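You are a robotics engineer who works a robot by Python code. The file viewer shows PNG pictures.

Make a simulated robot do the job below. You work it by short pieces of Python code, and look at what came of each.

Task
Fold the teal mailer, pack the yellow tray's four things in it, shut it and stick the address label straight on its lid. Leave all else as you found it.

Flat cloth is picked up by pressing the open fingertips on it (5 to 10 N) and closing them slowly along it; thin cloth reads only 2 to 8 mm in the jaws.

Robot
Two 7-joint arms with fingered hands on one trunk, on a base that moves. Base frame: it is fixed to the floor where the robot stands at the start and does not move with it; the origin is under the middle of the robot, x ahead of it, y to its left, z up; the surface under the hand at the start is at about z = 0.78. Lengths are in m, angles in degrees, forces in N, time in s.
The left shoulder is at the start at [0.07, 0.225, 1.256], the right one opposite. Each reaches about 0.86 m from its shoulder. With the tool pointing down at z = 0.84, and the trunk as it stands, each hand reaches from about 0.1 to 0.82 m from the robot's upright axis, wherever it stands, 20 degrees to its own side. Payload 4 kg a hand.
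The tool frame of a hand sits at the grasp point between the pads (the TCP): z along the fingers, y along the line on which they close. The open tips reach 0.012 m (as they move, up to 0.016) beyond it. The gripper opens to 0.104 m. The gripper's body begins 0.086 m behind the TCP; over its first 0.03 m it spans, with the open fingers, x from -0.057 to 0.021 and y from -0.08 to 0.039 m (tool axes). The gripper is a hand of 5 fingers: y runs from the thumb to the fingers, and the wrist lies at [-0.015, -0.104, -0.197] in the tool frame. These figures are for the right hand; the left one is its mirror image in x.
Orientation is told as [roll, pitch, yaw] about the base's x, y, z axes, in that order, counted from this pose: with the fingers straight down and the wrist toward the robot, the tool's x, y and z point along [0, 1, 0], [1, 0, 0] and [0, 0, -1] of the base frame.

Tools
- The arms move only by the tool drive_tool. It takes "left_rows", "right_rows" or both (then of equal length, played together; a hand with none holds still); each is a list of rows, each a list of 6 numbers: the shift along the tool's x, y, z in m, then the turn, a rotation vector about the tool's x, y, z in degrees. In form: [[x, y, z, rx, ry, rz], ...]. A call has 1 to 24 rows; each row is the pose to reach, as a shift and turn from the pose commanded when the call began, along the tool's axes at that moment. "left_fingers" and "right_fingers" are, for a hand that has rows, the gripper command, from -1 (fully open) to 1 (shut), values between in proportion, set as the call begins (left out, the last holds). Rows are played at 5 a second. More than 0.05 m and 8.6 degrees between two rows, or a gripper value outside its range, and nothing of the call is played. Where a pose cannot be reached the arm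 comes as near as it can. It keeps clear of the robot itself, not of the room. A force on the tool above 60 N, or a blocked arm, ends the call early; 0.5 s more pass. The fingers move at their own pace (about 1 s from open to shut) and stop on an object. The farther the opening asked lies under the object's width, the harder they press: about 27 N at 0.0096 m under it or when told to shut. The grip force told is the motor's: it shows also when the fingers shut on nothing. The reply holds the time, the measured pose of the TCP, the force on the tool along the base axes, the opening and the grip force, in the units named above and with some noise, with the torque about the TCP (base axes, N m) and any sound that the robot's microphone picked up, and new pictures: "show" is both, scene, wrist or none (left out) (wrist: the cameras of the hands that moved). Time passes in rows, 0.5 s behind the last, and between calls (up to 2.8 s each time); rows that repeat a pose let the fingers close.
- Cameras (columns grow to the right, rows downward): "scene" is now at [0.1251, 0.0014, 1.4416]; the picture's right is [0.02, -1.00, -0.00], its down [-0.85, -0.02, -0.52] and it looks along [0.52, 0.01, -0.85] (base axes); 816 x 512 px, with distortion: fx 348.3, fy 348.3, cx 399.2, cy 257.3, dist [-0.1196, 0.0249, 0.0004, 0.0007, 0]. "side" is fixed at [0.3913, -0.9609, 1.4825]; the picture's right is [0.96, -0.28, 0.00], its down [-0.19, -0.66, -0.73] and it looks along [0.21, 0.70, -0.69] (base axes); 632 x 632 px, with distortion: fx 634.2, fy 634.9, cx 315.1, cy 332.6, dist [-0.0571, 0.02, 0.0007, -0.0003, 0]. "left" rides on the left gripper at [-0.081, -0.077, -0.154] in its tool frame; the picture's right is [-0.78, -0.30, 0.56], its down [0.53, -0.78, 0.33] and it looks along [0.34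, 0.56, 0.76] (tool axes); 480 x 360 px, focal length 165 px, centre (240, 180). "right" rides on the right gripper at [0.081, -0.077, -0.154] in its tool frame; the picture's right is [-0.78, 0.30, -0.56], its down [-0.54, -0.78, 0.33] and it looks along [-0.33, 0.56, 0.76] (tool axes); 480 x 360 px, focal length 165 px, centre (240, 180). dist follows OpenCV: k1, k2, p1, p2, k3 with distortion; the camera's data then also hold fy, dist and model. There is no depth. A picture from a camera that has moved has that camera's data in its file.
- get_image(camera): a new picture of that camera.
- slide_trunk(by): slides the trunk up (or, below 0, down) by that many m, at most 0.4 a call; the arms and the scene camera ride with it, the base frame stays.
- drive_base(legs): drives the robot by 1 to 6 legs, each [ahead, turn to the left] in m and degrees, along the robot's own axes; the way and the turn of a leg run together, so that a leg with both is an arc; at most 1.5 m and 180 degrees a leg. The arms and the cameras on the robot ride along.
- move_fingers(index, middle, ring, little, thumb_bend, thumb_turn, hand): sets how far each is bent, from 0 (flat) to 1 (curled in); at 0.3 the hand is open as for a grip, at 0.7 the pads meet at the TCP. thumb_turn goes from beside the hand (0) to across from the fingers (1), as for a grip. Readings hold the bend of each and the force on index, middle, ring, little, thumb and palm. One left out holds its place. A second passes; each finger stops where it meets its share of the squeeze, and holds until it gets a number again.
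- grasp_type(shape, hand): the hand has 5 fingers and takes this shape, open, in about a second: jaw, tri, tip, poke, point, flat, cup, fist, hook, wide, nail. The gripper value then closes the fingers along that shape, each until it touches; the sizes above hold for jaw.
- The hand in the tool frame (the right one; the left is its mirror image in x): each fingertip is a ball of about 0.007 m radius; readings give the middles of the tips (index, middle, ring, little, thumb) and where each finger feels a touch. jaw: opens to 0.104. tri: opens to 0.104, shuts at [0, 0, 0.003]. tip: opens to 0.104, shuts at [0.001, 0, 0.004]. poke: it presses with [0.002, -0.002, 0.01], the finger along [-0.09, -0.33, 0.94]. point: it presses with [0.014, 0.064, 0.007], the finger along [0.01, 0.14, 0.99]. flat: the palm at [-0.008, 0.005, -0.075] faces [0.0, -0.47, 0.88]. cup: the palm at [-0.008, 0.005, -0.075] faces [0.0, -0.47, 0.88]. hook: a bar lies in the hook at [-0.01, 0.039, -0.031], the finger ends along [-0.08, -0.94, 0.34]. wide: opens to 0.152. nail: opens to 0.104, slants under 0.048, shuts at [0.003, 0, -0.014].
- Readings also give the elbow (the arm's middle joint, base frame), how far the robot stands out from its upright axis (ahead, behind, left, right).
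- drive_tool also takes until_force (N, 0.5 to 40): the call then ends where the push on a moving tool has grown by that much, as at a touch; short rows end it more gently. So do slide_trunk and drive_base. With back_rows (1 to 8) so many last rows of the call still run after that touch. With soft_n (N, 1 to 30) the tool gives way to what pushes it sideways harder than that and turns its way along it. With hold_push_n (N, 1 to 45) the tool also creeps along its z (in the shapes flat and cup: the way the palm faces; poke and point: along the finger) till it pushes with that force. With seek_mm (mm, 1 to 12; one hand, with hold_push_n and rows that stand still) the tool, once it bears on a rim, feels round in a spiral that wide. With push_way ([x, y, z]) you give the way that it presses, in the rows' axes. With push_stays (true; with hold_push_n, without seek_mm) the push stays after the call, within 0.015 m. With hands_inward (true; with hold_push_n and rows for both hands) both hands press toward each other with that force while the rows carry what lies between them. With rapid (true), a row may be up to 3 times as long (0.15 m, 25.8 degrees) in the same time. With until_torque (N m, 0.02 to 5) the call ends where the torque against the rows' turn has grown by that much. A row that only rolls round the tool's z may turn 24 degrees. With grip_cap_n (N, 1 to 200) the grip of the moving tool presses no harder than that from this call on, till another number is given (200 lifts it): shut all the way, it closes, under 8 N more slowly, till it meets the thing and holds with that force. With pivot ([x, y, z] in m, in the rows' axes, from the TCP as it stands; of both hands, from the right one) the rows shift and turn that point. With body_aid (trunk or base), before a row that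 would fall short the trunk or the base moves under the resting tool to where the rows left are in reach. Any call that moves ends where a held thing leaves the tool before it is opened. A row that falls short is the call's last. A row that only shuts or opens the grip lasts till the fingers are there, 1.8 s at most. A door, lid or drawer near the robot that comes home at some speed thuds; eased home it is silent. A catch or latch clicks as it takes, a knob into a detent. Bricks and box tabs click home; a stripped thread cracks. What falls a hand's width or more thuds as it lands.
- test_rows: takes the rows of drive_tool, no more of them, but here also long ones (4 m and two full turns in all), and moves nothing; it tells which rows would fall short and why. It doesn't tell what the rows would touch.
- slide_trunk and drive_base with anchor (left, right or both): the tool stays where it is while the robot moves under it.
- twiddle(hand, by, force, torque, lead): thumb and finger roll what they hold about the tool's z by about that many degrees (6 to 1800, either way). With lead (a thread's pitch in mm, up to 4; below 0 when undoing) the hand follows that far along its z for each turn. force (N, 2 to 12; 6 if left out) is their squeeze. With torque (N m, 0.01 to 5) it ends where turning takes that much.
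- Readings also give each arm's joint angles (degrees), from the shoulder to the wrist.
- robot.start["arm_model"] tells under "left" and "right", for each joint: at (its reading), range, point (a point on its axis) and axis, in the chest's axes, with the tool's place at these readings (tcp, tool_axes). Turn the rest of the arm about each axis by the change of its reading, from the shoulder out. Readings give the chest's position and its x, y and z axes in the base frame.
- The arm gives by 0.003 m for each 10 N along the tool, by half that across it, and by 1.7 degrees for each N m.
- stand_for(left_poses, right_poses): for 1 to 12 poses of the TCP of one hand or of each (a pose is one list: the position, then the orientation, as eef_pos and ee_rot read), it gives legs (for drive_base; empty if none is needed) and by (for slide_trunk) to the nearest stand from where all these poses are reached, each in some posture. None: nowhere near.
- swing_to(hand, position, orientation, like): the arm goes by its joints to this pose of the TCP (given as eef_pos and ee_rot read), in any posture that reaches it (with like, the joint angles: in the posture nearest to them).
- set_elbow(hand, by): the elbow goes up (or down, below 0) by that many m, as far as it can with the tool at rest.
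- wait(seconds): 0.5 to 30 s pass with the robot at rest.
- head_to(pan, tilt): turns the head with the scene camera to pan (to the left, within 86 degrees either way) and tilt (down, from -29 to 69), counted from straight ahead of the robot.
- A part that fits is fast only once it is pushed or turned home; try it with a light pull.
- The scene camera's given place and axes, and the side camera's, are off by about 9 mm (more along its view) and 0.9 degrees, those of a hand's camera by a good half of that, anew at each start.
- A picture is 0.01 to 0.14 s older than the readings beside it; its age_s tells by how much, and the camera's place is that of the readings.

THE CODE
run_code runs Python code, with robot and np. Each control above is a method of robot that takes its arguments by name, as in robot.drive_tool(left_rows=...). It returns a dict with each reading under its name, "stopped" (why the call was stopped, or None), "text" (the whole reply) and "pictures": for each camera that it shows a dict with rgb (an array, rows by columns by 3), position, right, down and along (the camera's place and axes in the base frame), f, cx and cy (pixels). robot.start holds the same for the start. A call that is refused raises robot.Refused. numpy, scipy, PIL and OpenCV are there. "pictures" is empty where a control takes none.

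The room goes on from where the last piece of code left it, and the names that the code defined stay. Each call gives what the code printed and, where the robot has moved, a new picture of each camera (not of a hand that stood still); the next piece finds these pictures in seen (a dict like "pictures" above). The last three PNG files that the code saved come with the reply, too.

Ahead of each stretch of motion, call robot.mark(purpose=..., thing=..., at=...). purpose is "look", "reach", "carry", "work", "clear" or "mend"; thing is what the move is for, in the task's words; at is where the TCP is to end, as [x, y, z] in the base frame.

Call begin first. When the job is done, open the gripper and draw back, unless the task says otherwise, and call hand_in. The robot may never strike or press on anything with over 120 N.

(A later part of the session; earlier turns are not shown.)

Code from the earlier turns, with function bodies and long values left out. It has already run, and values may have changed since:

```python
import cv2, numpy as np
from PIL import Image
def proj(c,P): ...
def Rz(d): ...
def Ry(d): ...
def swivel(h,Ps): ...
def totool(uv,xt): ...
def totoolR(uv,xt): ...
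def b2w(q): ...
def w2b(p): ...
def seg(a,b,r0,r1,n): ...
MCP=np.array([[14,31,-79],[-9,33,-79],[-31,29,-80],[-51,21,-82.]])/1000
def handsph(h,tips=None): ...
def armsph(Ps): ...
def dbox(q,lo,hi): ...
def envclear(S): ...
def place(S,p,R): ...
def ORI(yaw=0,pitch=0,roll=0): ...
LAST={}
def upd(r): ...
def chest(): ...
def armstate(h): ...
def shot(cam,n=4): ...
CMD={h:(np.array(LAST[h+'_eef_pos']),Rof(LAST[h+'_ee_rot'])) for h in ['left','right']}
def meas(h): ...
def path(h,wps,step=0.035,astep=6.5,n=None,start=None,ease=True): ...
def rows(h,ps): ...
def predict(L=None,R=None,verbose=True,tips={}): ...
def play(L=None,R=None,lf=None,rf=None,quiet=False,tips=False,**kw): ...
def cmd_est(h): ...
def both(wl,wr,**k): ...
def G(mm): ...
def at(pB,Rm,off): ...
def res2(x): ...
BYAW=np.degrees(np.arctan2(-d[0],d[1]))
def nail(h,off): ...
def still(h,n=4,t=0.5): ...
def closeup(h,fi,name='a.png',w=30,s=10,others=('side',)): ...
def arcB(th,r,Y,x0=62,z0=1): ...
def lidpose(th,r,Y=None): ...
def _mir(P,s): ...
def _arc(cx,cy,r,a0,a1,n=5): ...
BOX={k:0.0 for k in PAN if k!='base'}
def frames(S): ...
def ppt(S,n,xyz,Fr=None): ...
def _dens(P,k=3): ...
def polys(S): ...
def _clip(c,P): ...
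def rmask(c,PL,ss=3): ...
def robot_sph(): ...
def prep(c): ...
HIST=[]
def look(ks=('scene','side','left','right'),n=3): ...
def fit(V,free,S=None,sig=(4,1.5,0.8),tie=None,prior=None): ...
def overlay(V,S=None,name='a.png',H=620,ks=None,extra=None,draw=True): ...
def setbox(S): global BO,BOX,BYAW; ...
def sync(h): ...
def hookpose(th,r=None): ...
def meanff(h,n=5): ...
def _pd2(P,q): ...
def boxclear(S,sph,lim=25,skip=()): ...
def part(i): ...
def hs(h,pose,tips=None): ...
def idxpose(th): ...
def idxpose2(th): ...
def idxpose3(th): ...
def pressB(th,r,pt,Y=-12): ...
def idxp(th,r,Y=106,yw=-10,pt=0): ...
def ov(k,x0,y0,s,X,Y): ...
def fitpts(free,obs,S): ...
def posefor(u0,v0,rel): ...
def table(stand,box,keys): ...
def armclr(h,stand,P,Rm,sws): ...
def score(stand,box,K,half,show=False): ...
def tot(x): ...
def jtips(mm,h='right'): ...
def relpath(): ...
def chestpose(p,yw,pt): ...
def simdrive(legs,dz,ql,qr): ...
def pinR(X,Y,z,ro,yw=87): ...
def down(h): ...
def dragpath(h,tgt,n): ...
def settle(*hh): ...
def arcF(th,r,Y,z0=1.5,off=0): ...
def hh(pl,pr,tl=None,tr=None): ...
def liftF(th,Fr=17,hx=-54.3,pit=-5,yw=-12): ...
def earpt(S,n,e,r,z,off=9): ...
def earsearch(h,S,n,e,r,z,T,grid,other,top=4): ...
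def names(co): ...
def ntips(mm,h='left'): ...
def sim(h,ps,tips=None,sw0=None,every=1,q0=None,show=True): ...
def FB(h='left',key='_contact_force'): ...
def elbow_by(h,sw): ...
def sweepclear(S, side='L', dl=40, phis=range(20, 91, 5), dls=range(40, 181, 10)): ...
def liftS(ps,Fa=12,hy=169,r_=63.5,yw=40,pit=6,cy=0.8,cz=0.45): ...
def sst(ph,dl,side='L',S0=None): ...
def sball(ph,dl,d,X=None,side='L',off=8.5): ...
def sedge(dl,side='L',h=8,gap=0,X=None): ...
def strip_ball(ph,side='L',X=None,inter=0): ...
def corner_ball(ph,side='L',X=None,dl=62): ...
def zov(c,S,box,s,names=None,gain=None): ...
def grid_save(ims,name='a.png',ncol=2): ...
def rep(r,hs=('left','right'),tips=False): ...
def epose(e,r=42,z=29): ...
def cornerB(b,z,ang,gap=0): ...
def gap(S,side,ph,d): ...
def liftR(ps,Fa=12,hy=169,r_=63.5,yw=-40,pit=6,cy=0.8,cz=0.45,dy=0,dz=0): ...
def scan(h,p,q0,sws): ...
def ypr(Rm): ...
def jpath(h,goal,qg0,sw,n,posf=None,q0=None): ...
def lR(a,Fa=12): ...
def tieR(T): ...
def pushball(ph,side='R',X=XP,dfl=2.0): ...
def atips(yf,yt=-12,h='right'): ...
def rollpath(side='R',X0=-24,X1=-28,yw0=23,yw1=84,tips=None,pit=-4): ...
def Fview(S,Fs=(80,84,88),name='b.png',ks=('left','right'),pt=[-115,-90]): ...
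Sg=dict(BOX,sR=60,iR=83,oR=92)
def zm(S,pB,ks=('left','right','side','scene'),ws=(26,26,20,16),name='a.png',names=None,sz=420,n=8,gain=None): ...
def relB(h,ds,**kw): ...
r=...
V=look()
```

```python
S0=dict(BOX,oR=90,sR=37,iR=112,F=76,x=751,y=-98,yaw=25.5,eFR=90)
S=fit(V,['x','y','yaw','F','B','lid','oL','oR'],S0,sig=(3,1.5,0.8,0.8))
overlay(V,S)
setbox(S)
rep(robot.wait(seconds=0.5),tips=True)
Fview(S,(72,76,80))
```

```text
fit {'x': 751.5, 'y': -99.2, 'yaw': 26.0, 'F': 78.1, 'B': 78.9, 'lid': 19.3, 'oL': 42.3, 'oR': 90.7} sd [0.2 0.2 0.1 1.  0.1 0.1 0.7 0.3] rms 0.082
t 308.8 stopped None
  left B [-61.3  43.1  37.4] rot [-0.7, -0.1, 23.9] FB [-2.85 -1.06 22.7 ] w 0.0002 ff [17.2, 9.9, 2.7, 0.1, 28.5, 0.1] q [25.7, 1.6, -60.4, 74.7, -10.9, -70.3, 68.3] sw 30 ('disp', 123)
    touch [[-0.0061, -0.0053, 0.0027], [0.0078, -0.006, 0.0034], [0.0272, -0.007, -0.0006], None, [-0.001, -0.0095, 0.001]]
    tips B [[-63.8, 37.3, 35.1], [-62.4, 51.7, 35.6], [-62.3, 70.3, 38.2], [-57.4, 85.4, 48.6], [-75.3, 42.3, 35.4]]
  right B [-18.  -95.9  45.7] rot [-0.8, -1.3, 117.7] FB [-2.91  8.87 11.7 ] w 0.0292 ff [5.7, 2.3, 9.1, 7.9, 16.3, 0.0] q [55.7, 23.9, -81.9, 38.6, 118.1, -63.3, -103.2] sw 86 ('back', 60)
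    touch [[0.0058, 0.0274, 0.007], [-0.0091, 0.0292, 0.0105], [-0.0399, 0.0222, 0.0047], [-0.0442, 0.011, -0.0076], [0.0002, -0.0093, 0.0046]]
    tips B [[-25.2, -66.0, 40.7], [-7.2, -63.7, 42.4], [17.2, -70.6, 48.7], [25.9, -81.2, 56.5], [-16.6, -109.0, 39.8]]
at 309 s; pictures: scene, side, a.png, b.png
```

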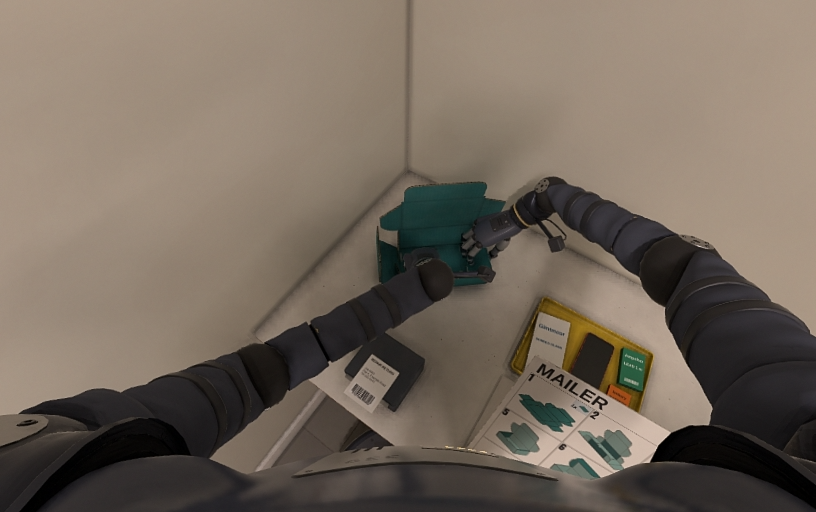

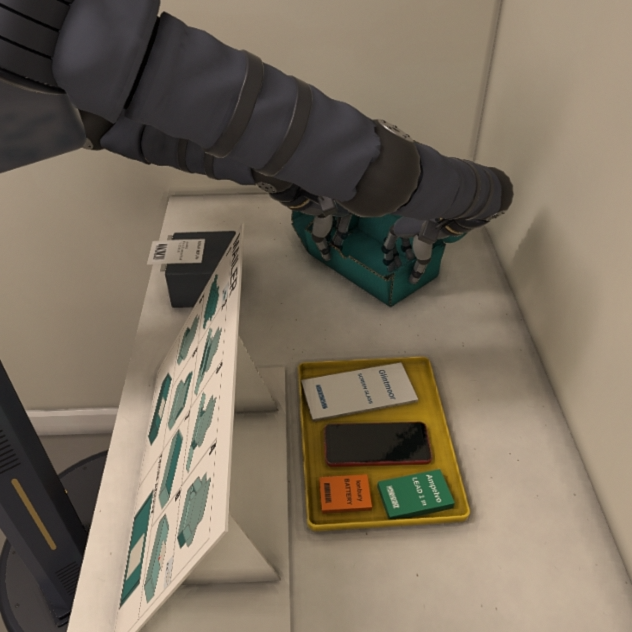

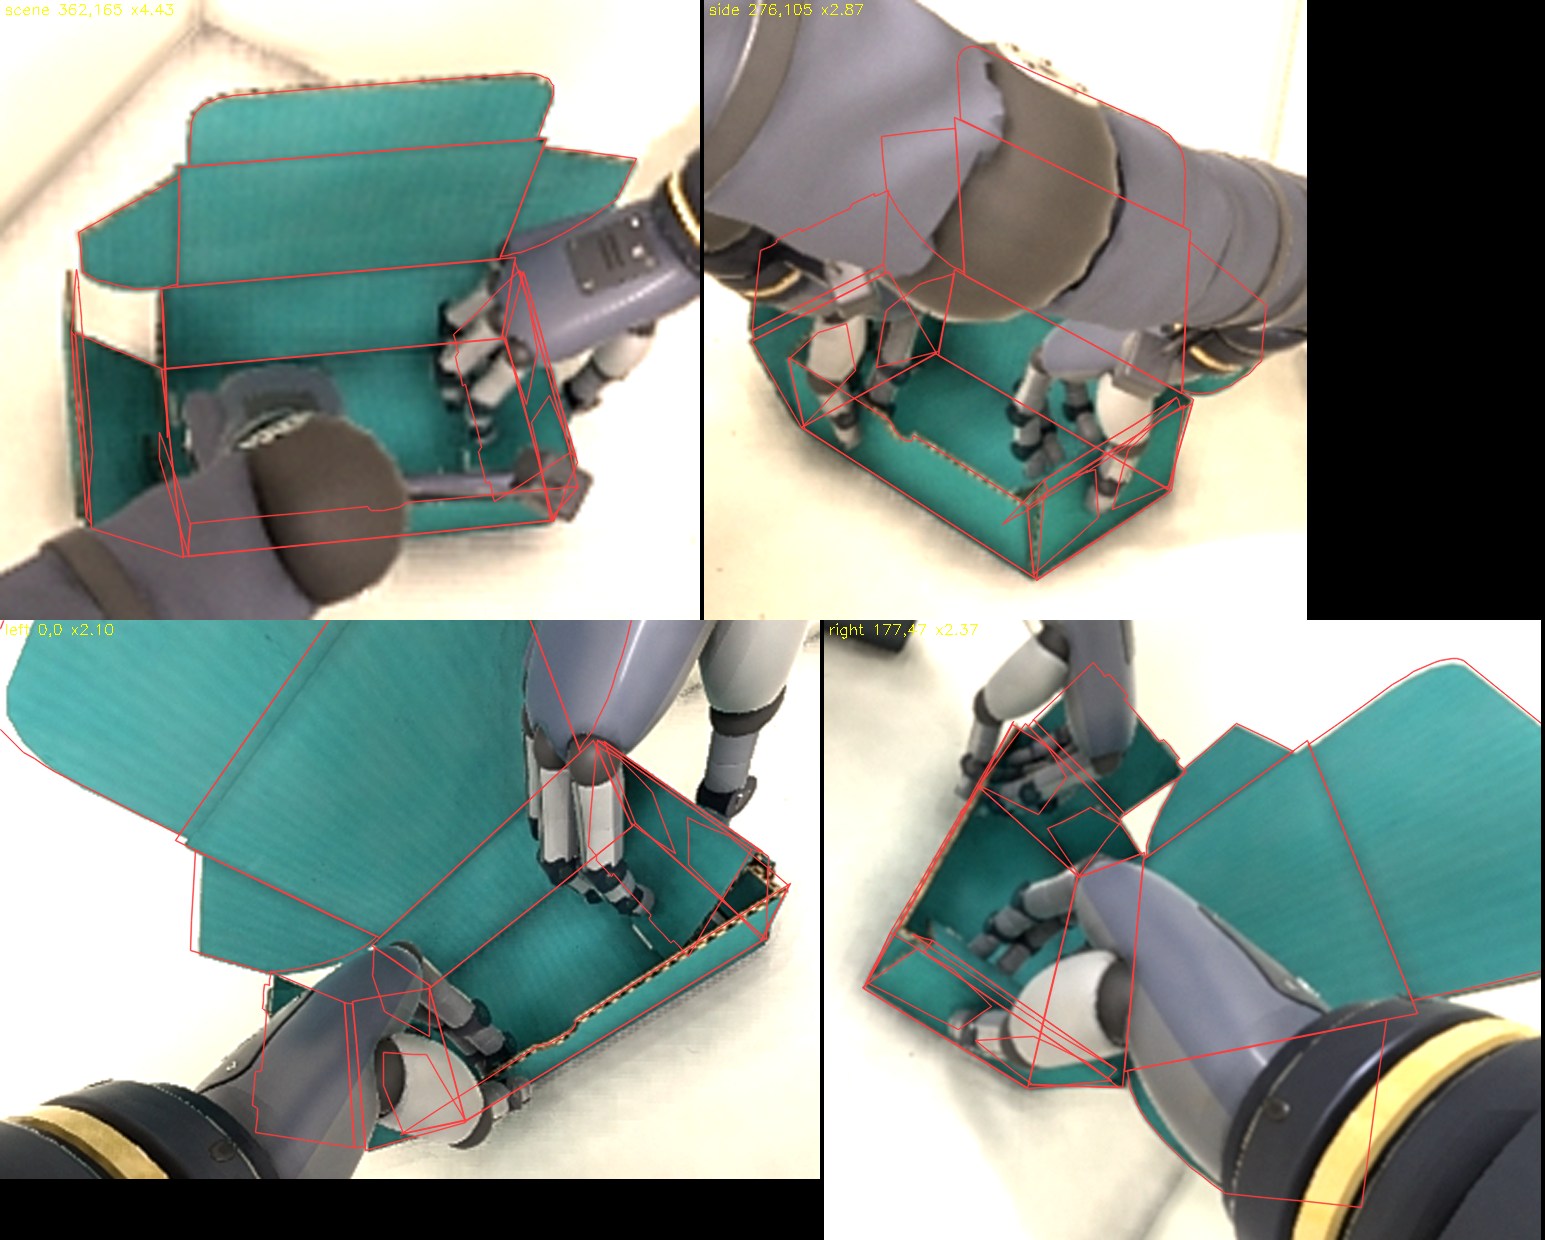

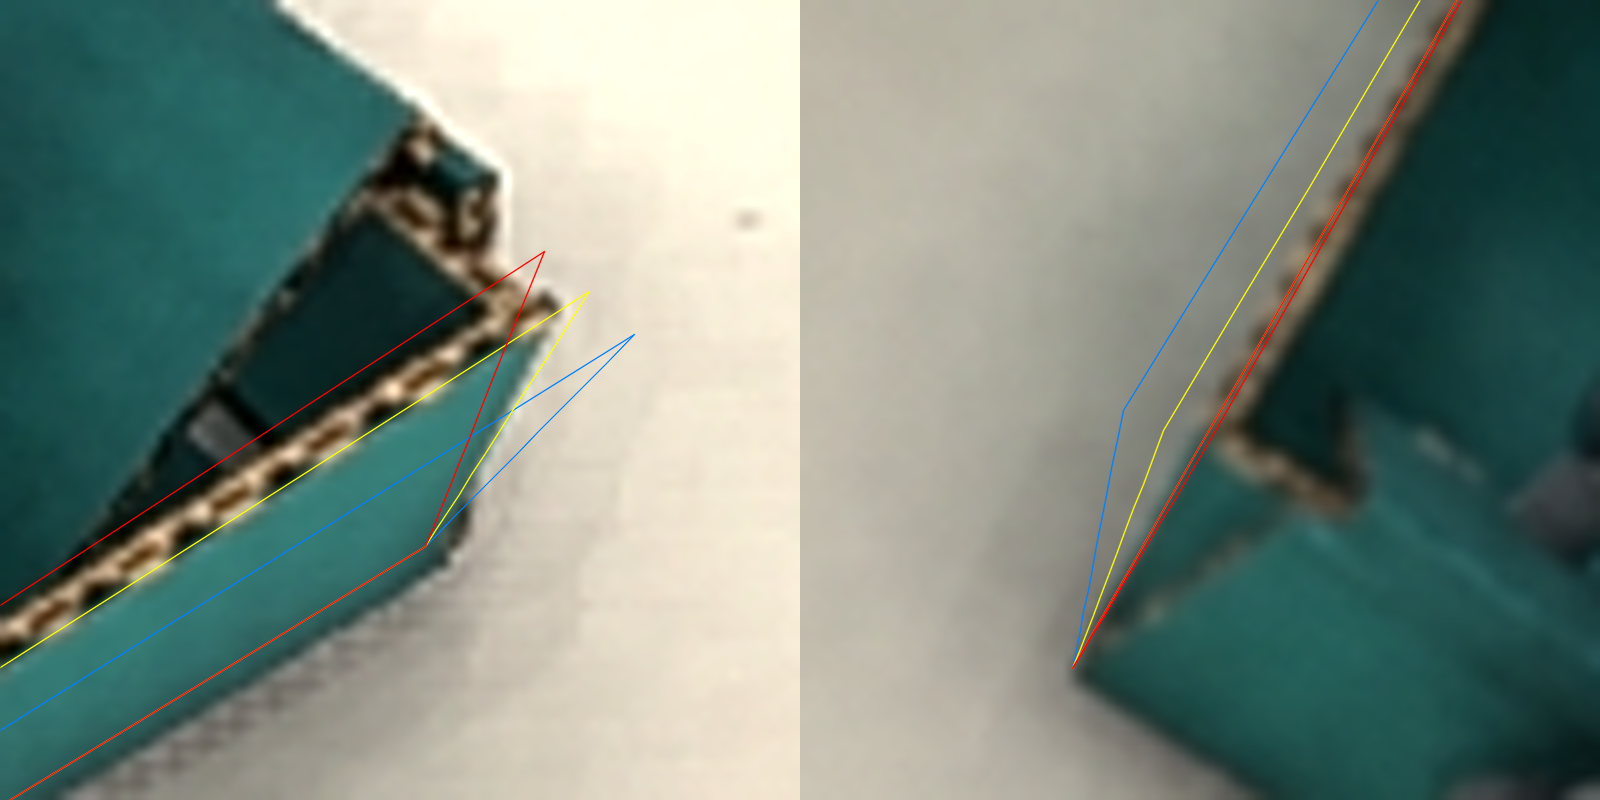

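```python
robot.mark(purpose='mend',thing='teal mailer: right inner wall',at=list(map(float,meas('right')[0])))
r=robot.move_fingers(index=0.49,middle=0.47,ring=0.46,little=0.46,thumb_bend=0.69,hand='right'); rep(r,tips=True); print(LAST['right_bend'])
robot.mark(purpose='mend',thing='teal mailer: front wall',at=list(map(float,meas('left')[0]+Rz(BYAW)@[0.006,0,0])))
r=robot.drive_tool(left_rows=[[0,0,0,0,0,0],[0,0,0,0,0,0],[0,0.0015,0,0,0,0],[0,0.003,0,0,0,0],[0,0.0045,0,0,0,0],[0,0.005,0,0,0,0]],hold_push_n=4,push_stays=True); rep(r,tips=True)
V=look()
S=fit(V,['x','y','yaw','F','B','lid','oR'],dict(BOX,F=86,iR=103),sig=(3,1.5,0.8,0.8))
overlay(V,S); Fview(S,(82,86,90))
```

```text
t 310.0 stopped None
  left B [-60.2  41.9  37.2] rot [-0.6, -0.1, 24.0] FB [-2.81 -0.3  24.3 ] w 0.0002 ff [17.5, 10.0, 2.4, 0.0, 28.5, 0.0] q [25.7, 1.6, -60.4, 74.8, -10.8, -70.4, 68.2] sw 30 ('disp', 123)
    touch [[-0.0059, -0.005, 0.0026], [0.0082, -0.0061, 0.0038], [0.0274, -0.0067, 0.0002], None, [-0.001, -0.0089, 0.0013]]
    tips B [[-62.7, 36.1, 34.9], [-61.3, 50.5, 35.4], [-61.2, 69.1, 38.0], [-56.3, 84.2, 48.5], [-74.2, 41.1, 35.2]]
  right B [ -19.2 -100.8   43.1] rot [0.0, -1.3, 116.1] FB [-1.42  3.25  7.1 ] w 0.0326 ff [6.3, 1.7, 0.1, 0.1, 3.3, 0.1] q [55.5, 23.9, -81.7, 37.8, 118.3, -63.2, -102.5] sw 86 ('back', 56)
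    touch [[0.0057, 0.0337, 0.008], [-0.012, 0.0338, 0.0084], None, None, [-0.0002, -0.0042, 0.0033]]
    tips B [[-25.7, -63.9, 40.2], [-7.7, -61.6, 37.9], [17.4, -62.4, 45.0], [26.7, -65.9, 54.0], [-18.8, -111.8, 39.6]]
[0.47, 0.45, 0.46, 0.48, 0.69, 1.0]
t 311.4 stopped None
  left B [-57.9  42.8  38.4] rot [-0.2, 0.3, 24.1] FB [-1.84 -3.55  5.  ] w 0.0002 ff [14.0, 7.3, 2.6, 0.1, 25.2, 0.1] q [25.9, 1.6, -60.0, 74.9, -10.3, -70.9, 67.6] sw 30 ('disp', 126)
    touch [[-0.0053, -0.0055, 0.0033], [0.0094, -0.0052, 0.0026], [0.0275, -0.0076, 0.0001], None, [-0.0017, -0.009, 0.0019]]
    tips B [[-60.4, 37.0, 36.0], [-58.6, 51.2, 34.6], [-58.2, 70.5, 38.9], [-54.0, 84.9, 49.9], [-71.9, 42.0, 36.5]]
  right B [-18.5 -99.1  42.9] rot [0.0, -1.5, 116.3] FB [-2.37  4.72  8.1 ] w 0.0316 ff [6.1, 6.4, 0.1, 0.0, 6.7, 0.1] q [55.6, 23.9, -81.8, 38.2, 118.3, -63.2, -102.3] sw 86 ('back', 56)
    touch [[0.0058, 0.0319, 0.0075], [-0.0109, 0.034, 0.0116], None, None, [0.0013, -0.0046, 0.0044]]
    tips B [[-25.1, -64.4, 39.4], [-7.0, -63.5, 39.4], [18.0, -60.5, 44.9], [28.1, -62.4, 53.7], [-19.1, -109.5, 38.4]]
fit {'x': 753.2, 'y': -100.5, 'yaw': 25.8, 'F': 83.3, 'B': 78.5, 'lid': 19.9, 'oR': 90.6} sd [0.2 0.2 0.1 1.2 0.1 0.1 0.3] rms 0.065
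at 311 s; pictures: scene, right, side, a.png, b.png
```

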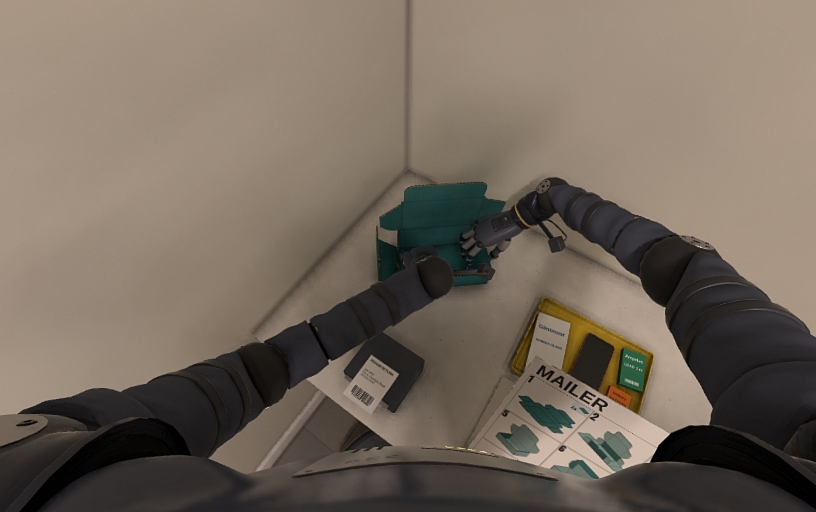

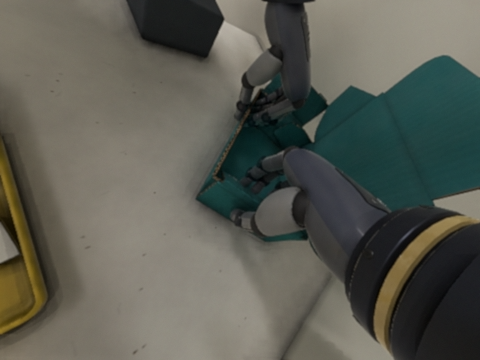

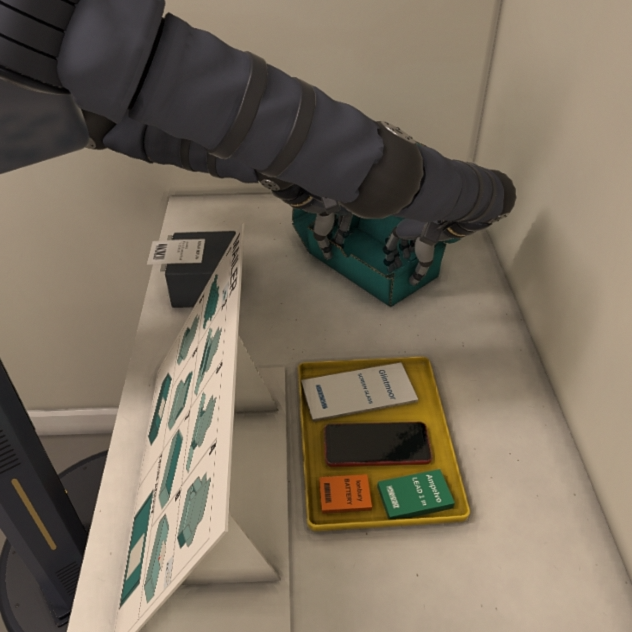

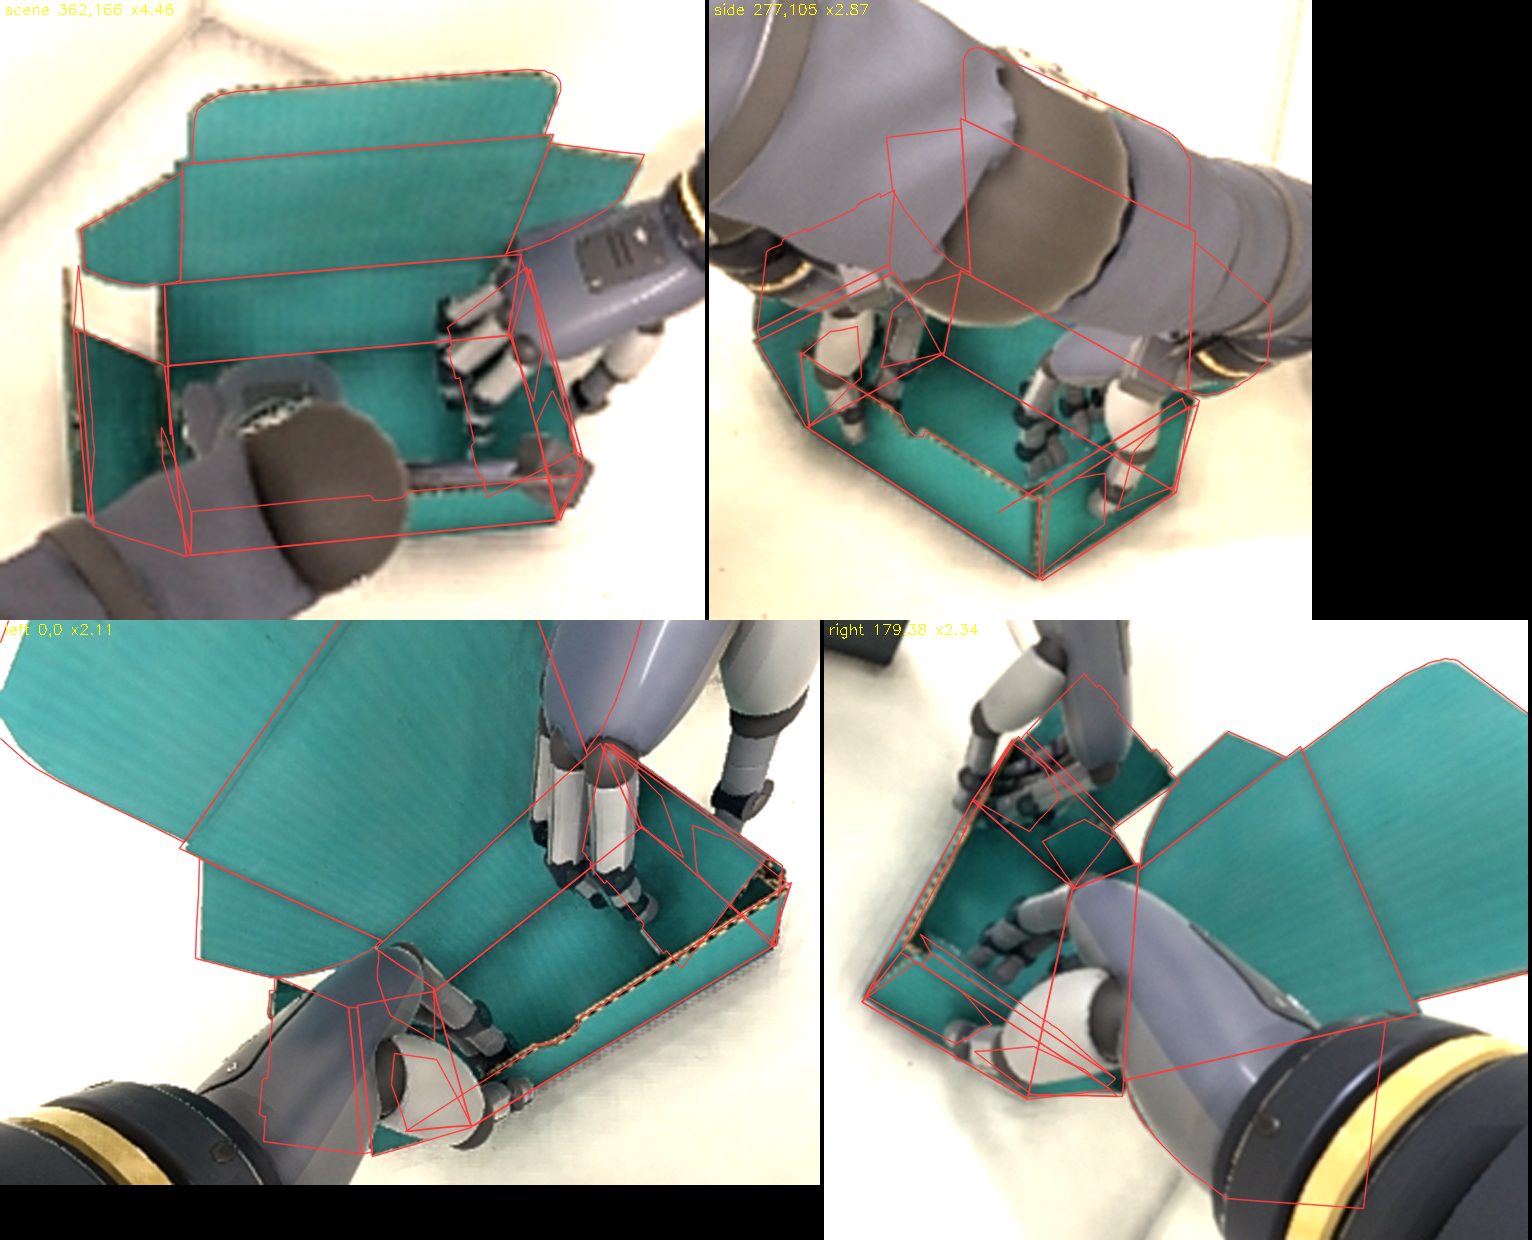

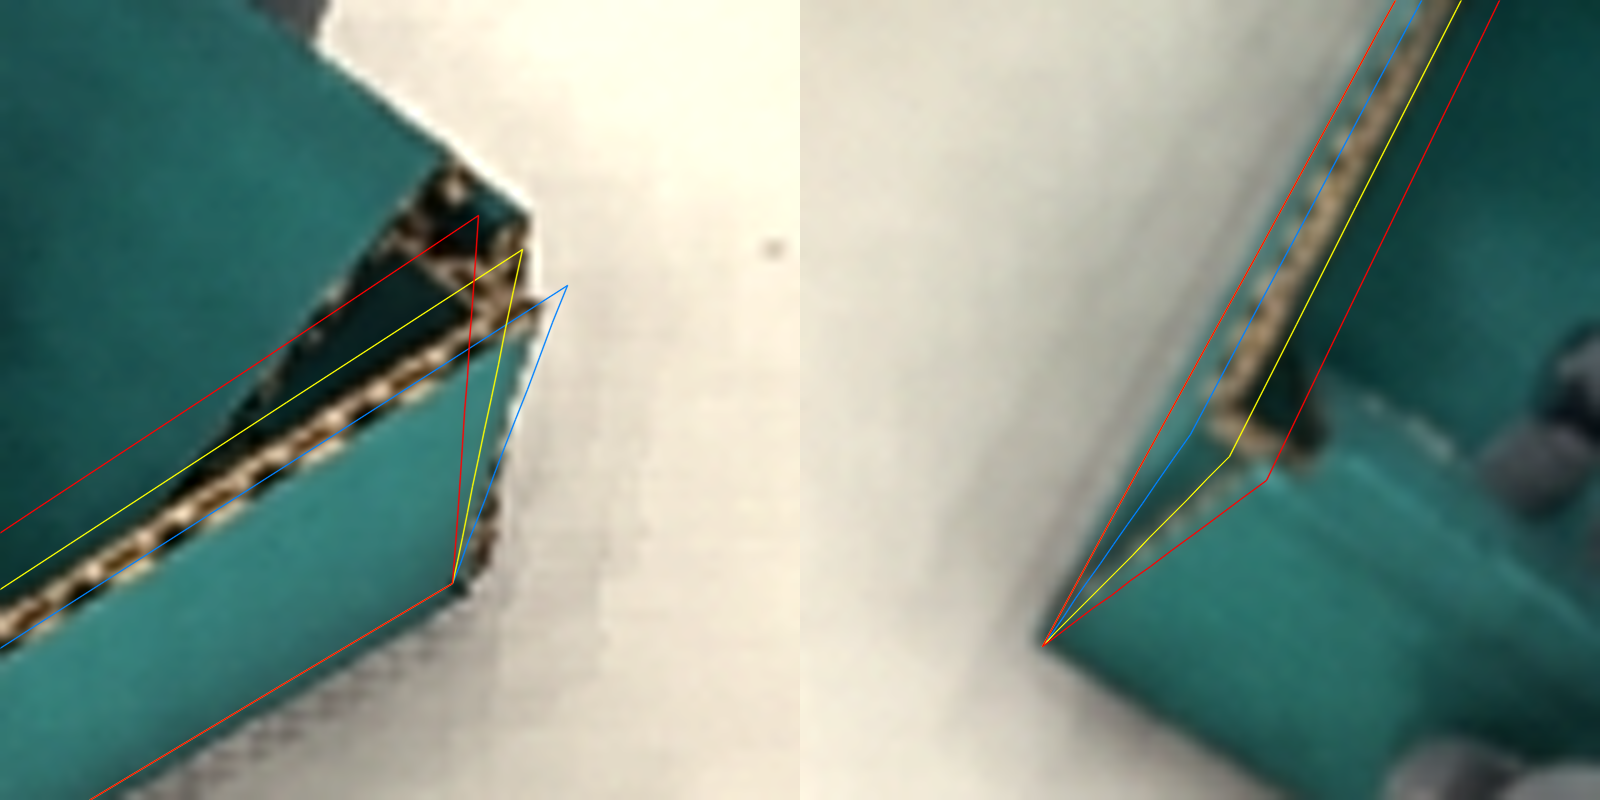

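```python
setbox(S)
print(len(HIST)); print(MCP)
def toolpose(c,h='right'):
    # tool pose from the hand camera's raw pose
    cr=c['raw']; sg=1 if h=='right' else -1
    A=np.array([[-0.78,0.30*sg,-0.56*sg],[-0.54*sg,-0.78,0.33],[-0.33*sg,0.56,0.76]]).T
    if h=='left': A=np.array([[-0.78,-0.30,0.56],[0.53,-0.78,0.33],[0.34,0.56,0.76]]).T
    Wm=np.array([cr['right'],cr['down'],cr['along']]).T; U,_,Vt=np.linalg.svd(Wm@A.T); Rm=U@Vt
    return np.array(cr['position'])-Rm@np.array([0.081*sg,-0.077,-0.154]),Rm
for i in range(-16,0):
    if 'right' in HIST[i]: p,Rm=toolpose(HIST[i]['right']); print(i,list(HIST[i]),np.round(w2b(p)),ypr(Rm))
```

```text
63
[[ 0.014  0.031 -0.079]
 [-0.009  0.033 -0.079]
 [-0.031  0.029 -0.08 ]
 [-0.051  0.021 -0.082]]
-16 ['scene', 'side', 'left', 'right'] [  31. -136.   32.] [ 1.8  5.1 22.8]
-15 ['scene', 'side', 'left', 'right'] [ -10. -139.   37.] [12.7  0.4 30.1]
-14 ['scene', 'side', 'left', 'right'] [ -30. -132.   38.] [15.7 -0.4 28.4]
-13 ['scene', 'side', 'left', 'right'] [  13. -118.   34.] [ 6.2 -1.6 40.1]
-12 ['scene', 'side', 'right'] [ -32. -226.    2.] [-38.8   6.    0.2]
-11 ['scene', 'side', 'left', 'right'] [ -34. -151.   56.] [-38.7   6.   -0. ]
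-10 ['scene', 'side', 'left', 'right'] [ -60. -186.   25.] [ 4.7 15.  18.9]
-9 ['scene', 'side', 'left', 'right'] [ -58. -128.   78.] [24.6  4.1 18.1]
-8 ['scene', 'side', 'left', 'right'] [ -58. -128.   77.] [24.6  4.1 18.1]
-7 ['scene', 'side', 'left', 'right'] [ -59. -130.   77.] [24.4  4.2 18. ]
-6 ['scene', 'side', 'left', 'right'] [ -59. -130.   78.] [24.4  4.  17.9]
-5 ['scene', 'side', 'left', 'right'] [-24. -98.  69.] [88.  -2.2 -0.1]
-4 ['scene', 'side', 'left', 'right'] [-18. -93.  42.] [90.  -1.1 -0.1]
-3 ['scene', 'side', 'left', 'right'] [-19. -92.  46.] [91.3 -1.  -0.5]
-2 ['scene', 'side', 'left', 'right'] [-17. -93.  46.] [91.5 -1.5 -0.7]
-1 ['scene', 'side', 'left', 'right'] [-17. -97.  43.] [90.4 -1.4  0. ]
at 311 s; pictures: none, as the robot has not moved
```

```python
def toolgrid(Vv,k,x,h='right',sz=560,ys=range(-20,51,10),zs=range(-70,11,10),gain=None):
    cr=Vv[h]; p,Rm=toolpose(cr,h); c=Vv[k]
    P=lambda y,z: p+Rm@np.array([x,y,z])/1000
    uv=proj(c,np.array([P(y,z) for y in ys for z in zs])); m=(uv.max(0)+uv.min(0))/2; w=int((uv.max(0)-uv.min(0)).max()/2+6); H,W_=c['rgb'].shape[:2]
    u=int(np.clip(m[0],w,W_-w)); v=int(np.clip(m[1],w,H-w)); s=sz/(2*w); im=zov(c,None,(u-w,v-w,u+w,v+w),s,gain=gain)[:sz-1,:sz-1].copy()
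    f=lambda Q: np.round((proj(c,np.array(Q))-[u-w,v-w]+0.5)*s).astype(np.int32)
    for y in ys:
        q=f([P(y,z) for z in zs]); cv2.polylines(im,[q],False,(255,60,60) if y==0 else (255,255,0),1,cv2.LINE_AA); cv2.putText(im,str(y),tuple(map(int,q[-1])),0,0.4,(0,0,255),1)
    for z in zs:
        q=f([P(y,z) for y in ys]); cv2.polylines(im,[q],False,(255,60,60) if z==-30 else (255,255,0),1,cv2.LINE_AA); cv2.putText(im,str(z),tuple(map(int,q[-1])),0,0.4,(255,0,0),1)
    return im
rowsI=[np.hstack([toolgrid(HIST[i],k,x,gain=g) for i,k,x,g in L]) for L in ([(-16,'left',-9,2.2),(-15,'left',-9,2.2),(-14,'left',-9,2.2)],[(-16,'left',-27,2.2),(-15,'left',-27,2.2),(-11,'side',-40,2.0)])]
Image.fromarray(np.vstack(rowsI)).save('a.png')
```

```text
at 311 s; pictures: a.png
```

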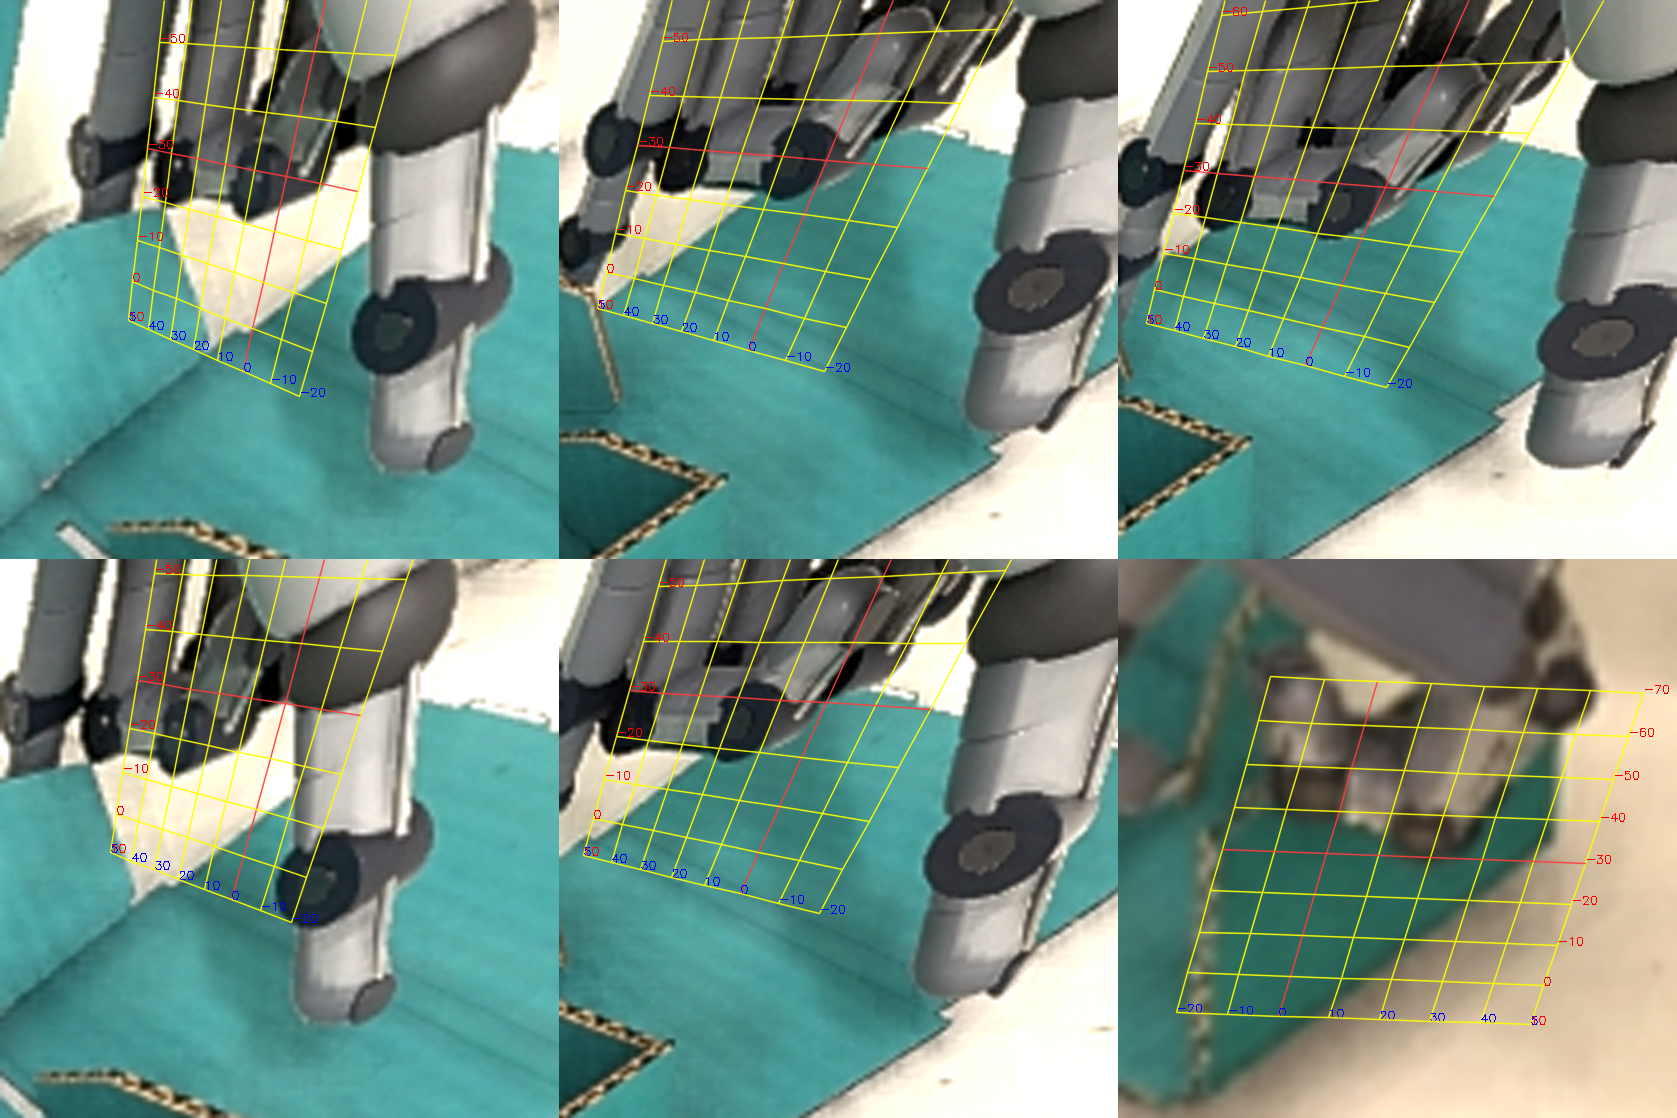

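```python
Tn=np.array(LAST['right_fingertips']); print(Tn, np.round(w2b(meas('right')[0]),1),ypr(meas('right')[1]))
TH=np.array([0,-0.012,0.0037])
CMD['right']=cmd_est('right'); print(np.round(w2b(CMD['right'][0]),1))
UP=[at([-19,-112.5,z],ORI(89,-2,rl),TH) for z,rl in ((43,-3),(50,-8),(57,-14),(61.5,-19),(63,-21))]
for p in UP: print(np.round(w2b(p[0]+Tn@p[1].T)).tolist(),hh(meas('left'),p),boxclear(dict(BOX,sR=20,iR=92),hs('right',p),lim=10))
_=sim('right',UP,every=2)
```

```text
[[ 0.0064  0.0346  0.0044]
 [-0.0117  0.0354  0.0044]
 [-0.0367  0.0384 -0.001 ]
 [-0.0468  0.0367 -0.0098]
 [ 0.0006 -0.0106  0.0042]] [-19.2 -97.2  42.9] [90.5 -1.5  0. ]
[-18.9 -97.9  40.5]
[[-25.0, -66.0, 44.0], [-6.0, -65.0, 45.0], [18.0, -63.0, 51.0], [28.0, -65.0, 61.0], [-20.0, -111.0, 43.0]] (69, 'idx', 'mid') {'eFR': (2, 'thtip'), 'oR': (0, 'thtip'), 'sR': (9, 'thumb'), 'iR': (-7, 'mid')}
[[-24.0, -66.0, 50.0], [-6.0, -65.0, 53.0], [18.0, -63.0, 62.0], [26.0, -65.0, 72.0], [-19.0, -111.0, 49.0]] (67, 'idx', 'mid') {'eFR': (2, 'thtip'), 'oR': (0, 'thtip'), 'sR': (6, 'thumb'), 'iR': (-6, 'idx')}
[[-24.0, -66.0, 56.0], [-7.0, -65.0, 61.0], [16.0, -63.0, 72.0], [24.0, -65.0, 83.0], [-19.0, -111.0, 56.0]] (64, 'idx', 'mid') {'eFR': (2, 'thtip'), 'oR': (0, 'thtip'), 'sR': (4, 'thtip'), 'iR': (-7, 'idxtip')}
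[[-24.0, -66.0, 60.0], [-7.0, -65.0, 66.0], [15.0, -63.0, 80.0], [22.0, -66.0, 91.0], [-19.0, -111.0, 61.0]] (63, 'idx', 'mid') {'eFR': (3, 'thtip'), 'oR': (0, 'thtip'), 'sR': (1, 'thtip'), 'iR': (-5, 'idxtip')}
[[-24.0, -66.0, 62.0], [-7.0, -65.0, 68.0], [14.0, -63.0, 82.0], [21.0, -66.0, 94.0], [-19.0, -111.0, 62.0]] (62, 'idx', 'mid') {'eFR': (4, 'thtip'), 'oR': (0, 'thtip'), 'sR': (1, 'thtip'), 'iR': (-4, 'idxtip')}
   0 [ -19. -101.   47.] e0.000 q [55, 28, -81, 45, 118, -58, -101] sw86 arm ('back', 63) hand ('back', 63)
   2 [ -20. -101.   61.] e0.000 q [52, 37, -81, 62, 115, -45, -100] sw87 arm ('back', 93) hand ('back', 93)
   4 [ -20. -101.   67.] e0.000 q [50, 41, -80, 69, 113, -38, -102] sw87 arm ('back', 111) hand ('back', 112)
at 311 s; pictures: none, as the robot has not moved
```

```python
UP=[at([-19,y,z],ORI(89,-2,rl),TH) for y,z,rl in ((-113,43,-3),(-114,50,-8),(-114.5,56,-14),(-114.5,60,-19),(-114.5,61,-22))]
robot.mark(purpose='mend',thing='teal mailer: right inner wall',at=list(map(float,UP[-1][0])))
r=play(R=UP,tips=True)
r=robot.move_fingers(index=0.43,middle=1.0,ring=1.0,little=1.0,thumb_bend=0.71,hand='right'); rep(r,tips=True); print(LAST['right_bend'],LAST['right_fingertips'])
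V=look()
S=fit(V,['x','y','yaw','F','B','lid','oR'],dict(BOX,sR=20,iR=92),sig=(3,1.5,0.8,0.8))
overlay(V,S)
```

```text
t 313.1 stopped stopped in row 5 (right hand): the held thing left the tool; the commanded pose is now the measured one stopped in row 5 (right hand): the held thing left the tool; the commanded pose is now the measured one
  right B [ -18.6 -103.6   62.7] rot [-20.9, -1.4, 114.4] FB [-0.11  1.61  1.2 ] w 0.0233 ff [2.3, 0.0, 0.1, 0.1, 0.1, 0.1] q [50.0, 40.8, -80.6, 69.2, 112.8, -37.1, -101.9] sw 88 ('back', 111)
    touch [[0.0075, 0.0245, 0.0087], None, None, None, None]
    tips B [[-20.2, -74.3, 56.7], [-3.8, -66.7, 63.2], [16.3, -66.4, 77.7], [22.5, -68.6, 89.4], [-19.1, -112.4, 59.6]]
t 314.9 stopped None
  left B [-57.8  46.7  38.4] rot [-0.1, 0.3, 24.0] FB [-1.18 -1.76  3.9 ] w 0.0002 ff [13.7, 8.2, 3.5, 0.0, 25.9, 0.0] q [25.9, 1.8, -60.0, 75.0, -10.3, -70.8, 67.5] sw 30 ('disp', 125)
    touch [[-0.0063, -0.0061, 0.0029], [0.0096, -0.0065, 0.0028], [0.0276, -0.0061, 0.0008], None, [-0.0005, -0.009, 0.0026]]
    tips B [[-60.3, 40.8, 36.0], [-59.0, 56.5, 35.4], [-58.2, 74.4, 39.0], [-54.0, 88.8, 50.0], [-71.9, 45.8, 36.5]]
  right B [ -19.3 -103.5   63.4] rot [-21.0, -1.6, 114.7] FB [ 0.23 -0.44 -2.  ] w 0.0298 ff [0.0, 5.8, 0.1, 0.0, 5.4, 0.0] q [49.9, 41.0, -80.5, 69.4, 112.8, -37.2, -102.1] sw 88 ('back', 111)
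    touch [None, [-0.0069, 0.0217, 0.0111], None, None, [0.0008, 0.0026, 0.0011]]
    tips B [[-21.0, -61.8, 57.5], [-6.5, -79.7, 63.7], [-1.7, -108.7, 87.4], [9.9, -110.3, 89.9], [-19.7, -106.7, 61.7]]
[0.43, 0.57, 0.77, 0.75, 0.74, 1.0] [[0.0049, 0.0415, 0.0057], [-0.0114, 0.0241, 0.0048], [-0.0252, -0.0042, -0.0162], [-0.0369, -0.0055, -0.0144], [0.0009, -0.0032, 0.0014]]
fit {'x': 753.5, 'y': -98.5, 'yaw': 24.5, 'F': 82.5, 'B': 80.8, 'lid': 18.2, 'oR': 90.3} sd [0.2 0.2 0.1 1.2 0.1 0.1 0.3] rms 0.067
at 315 s; pictures: scene, right, side, a.png
```

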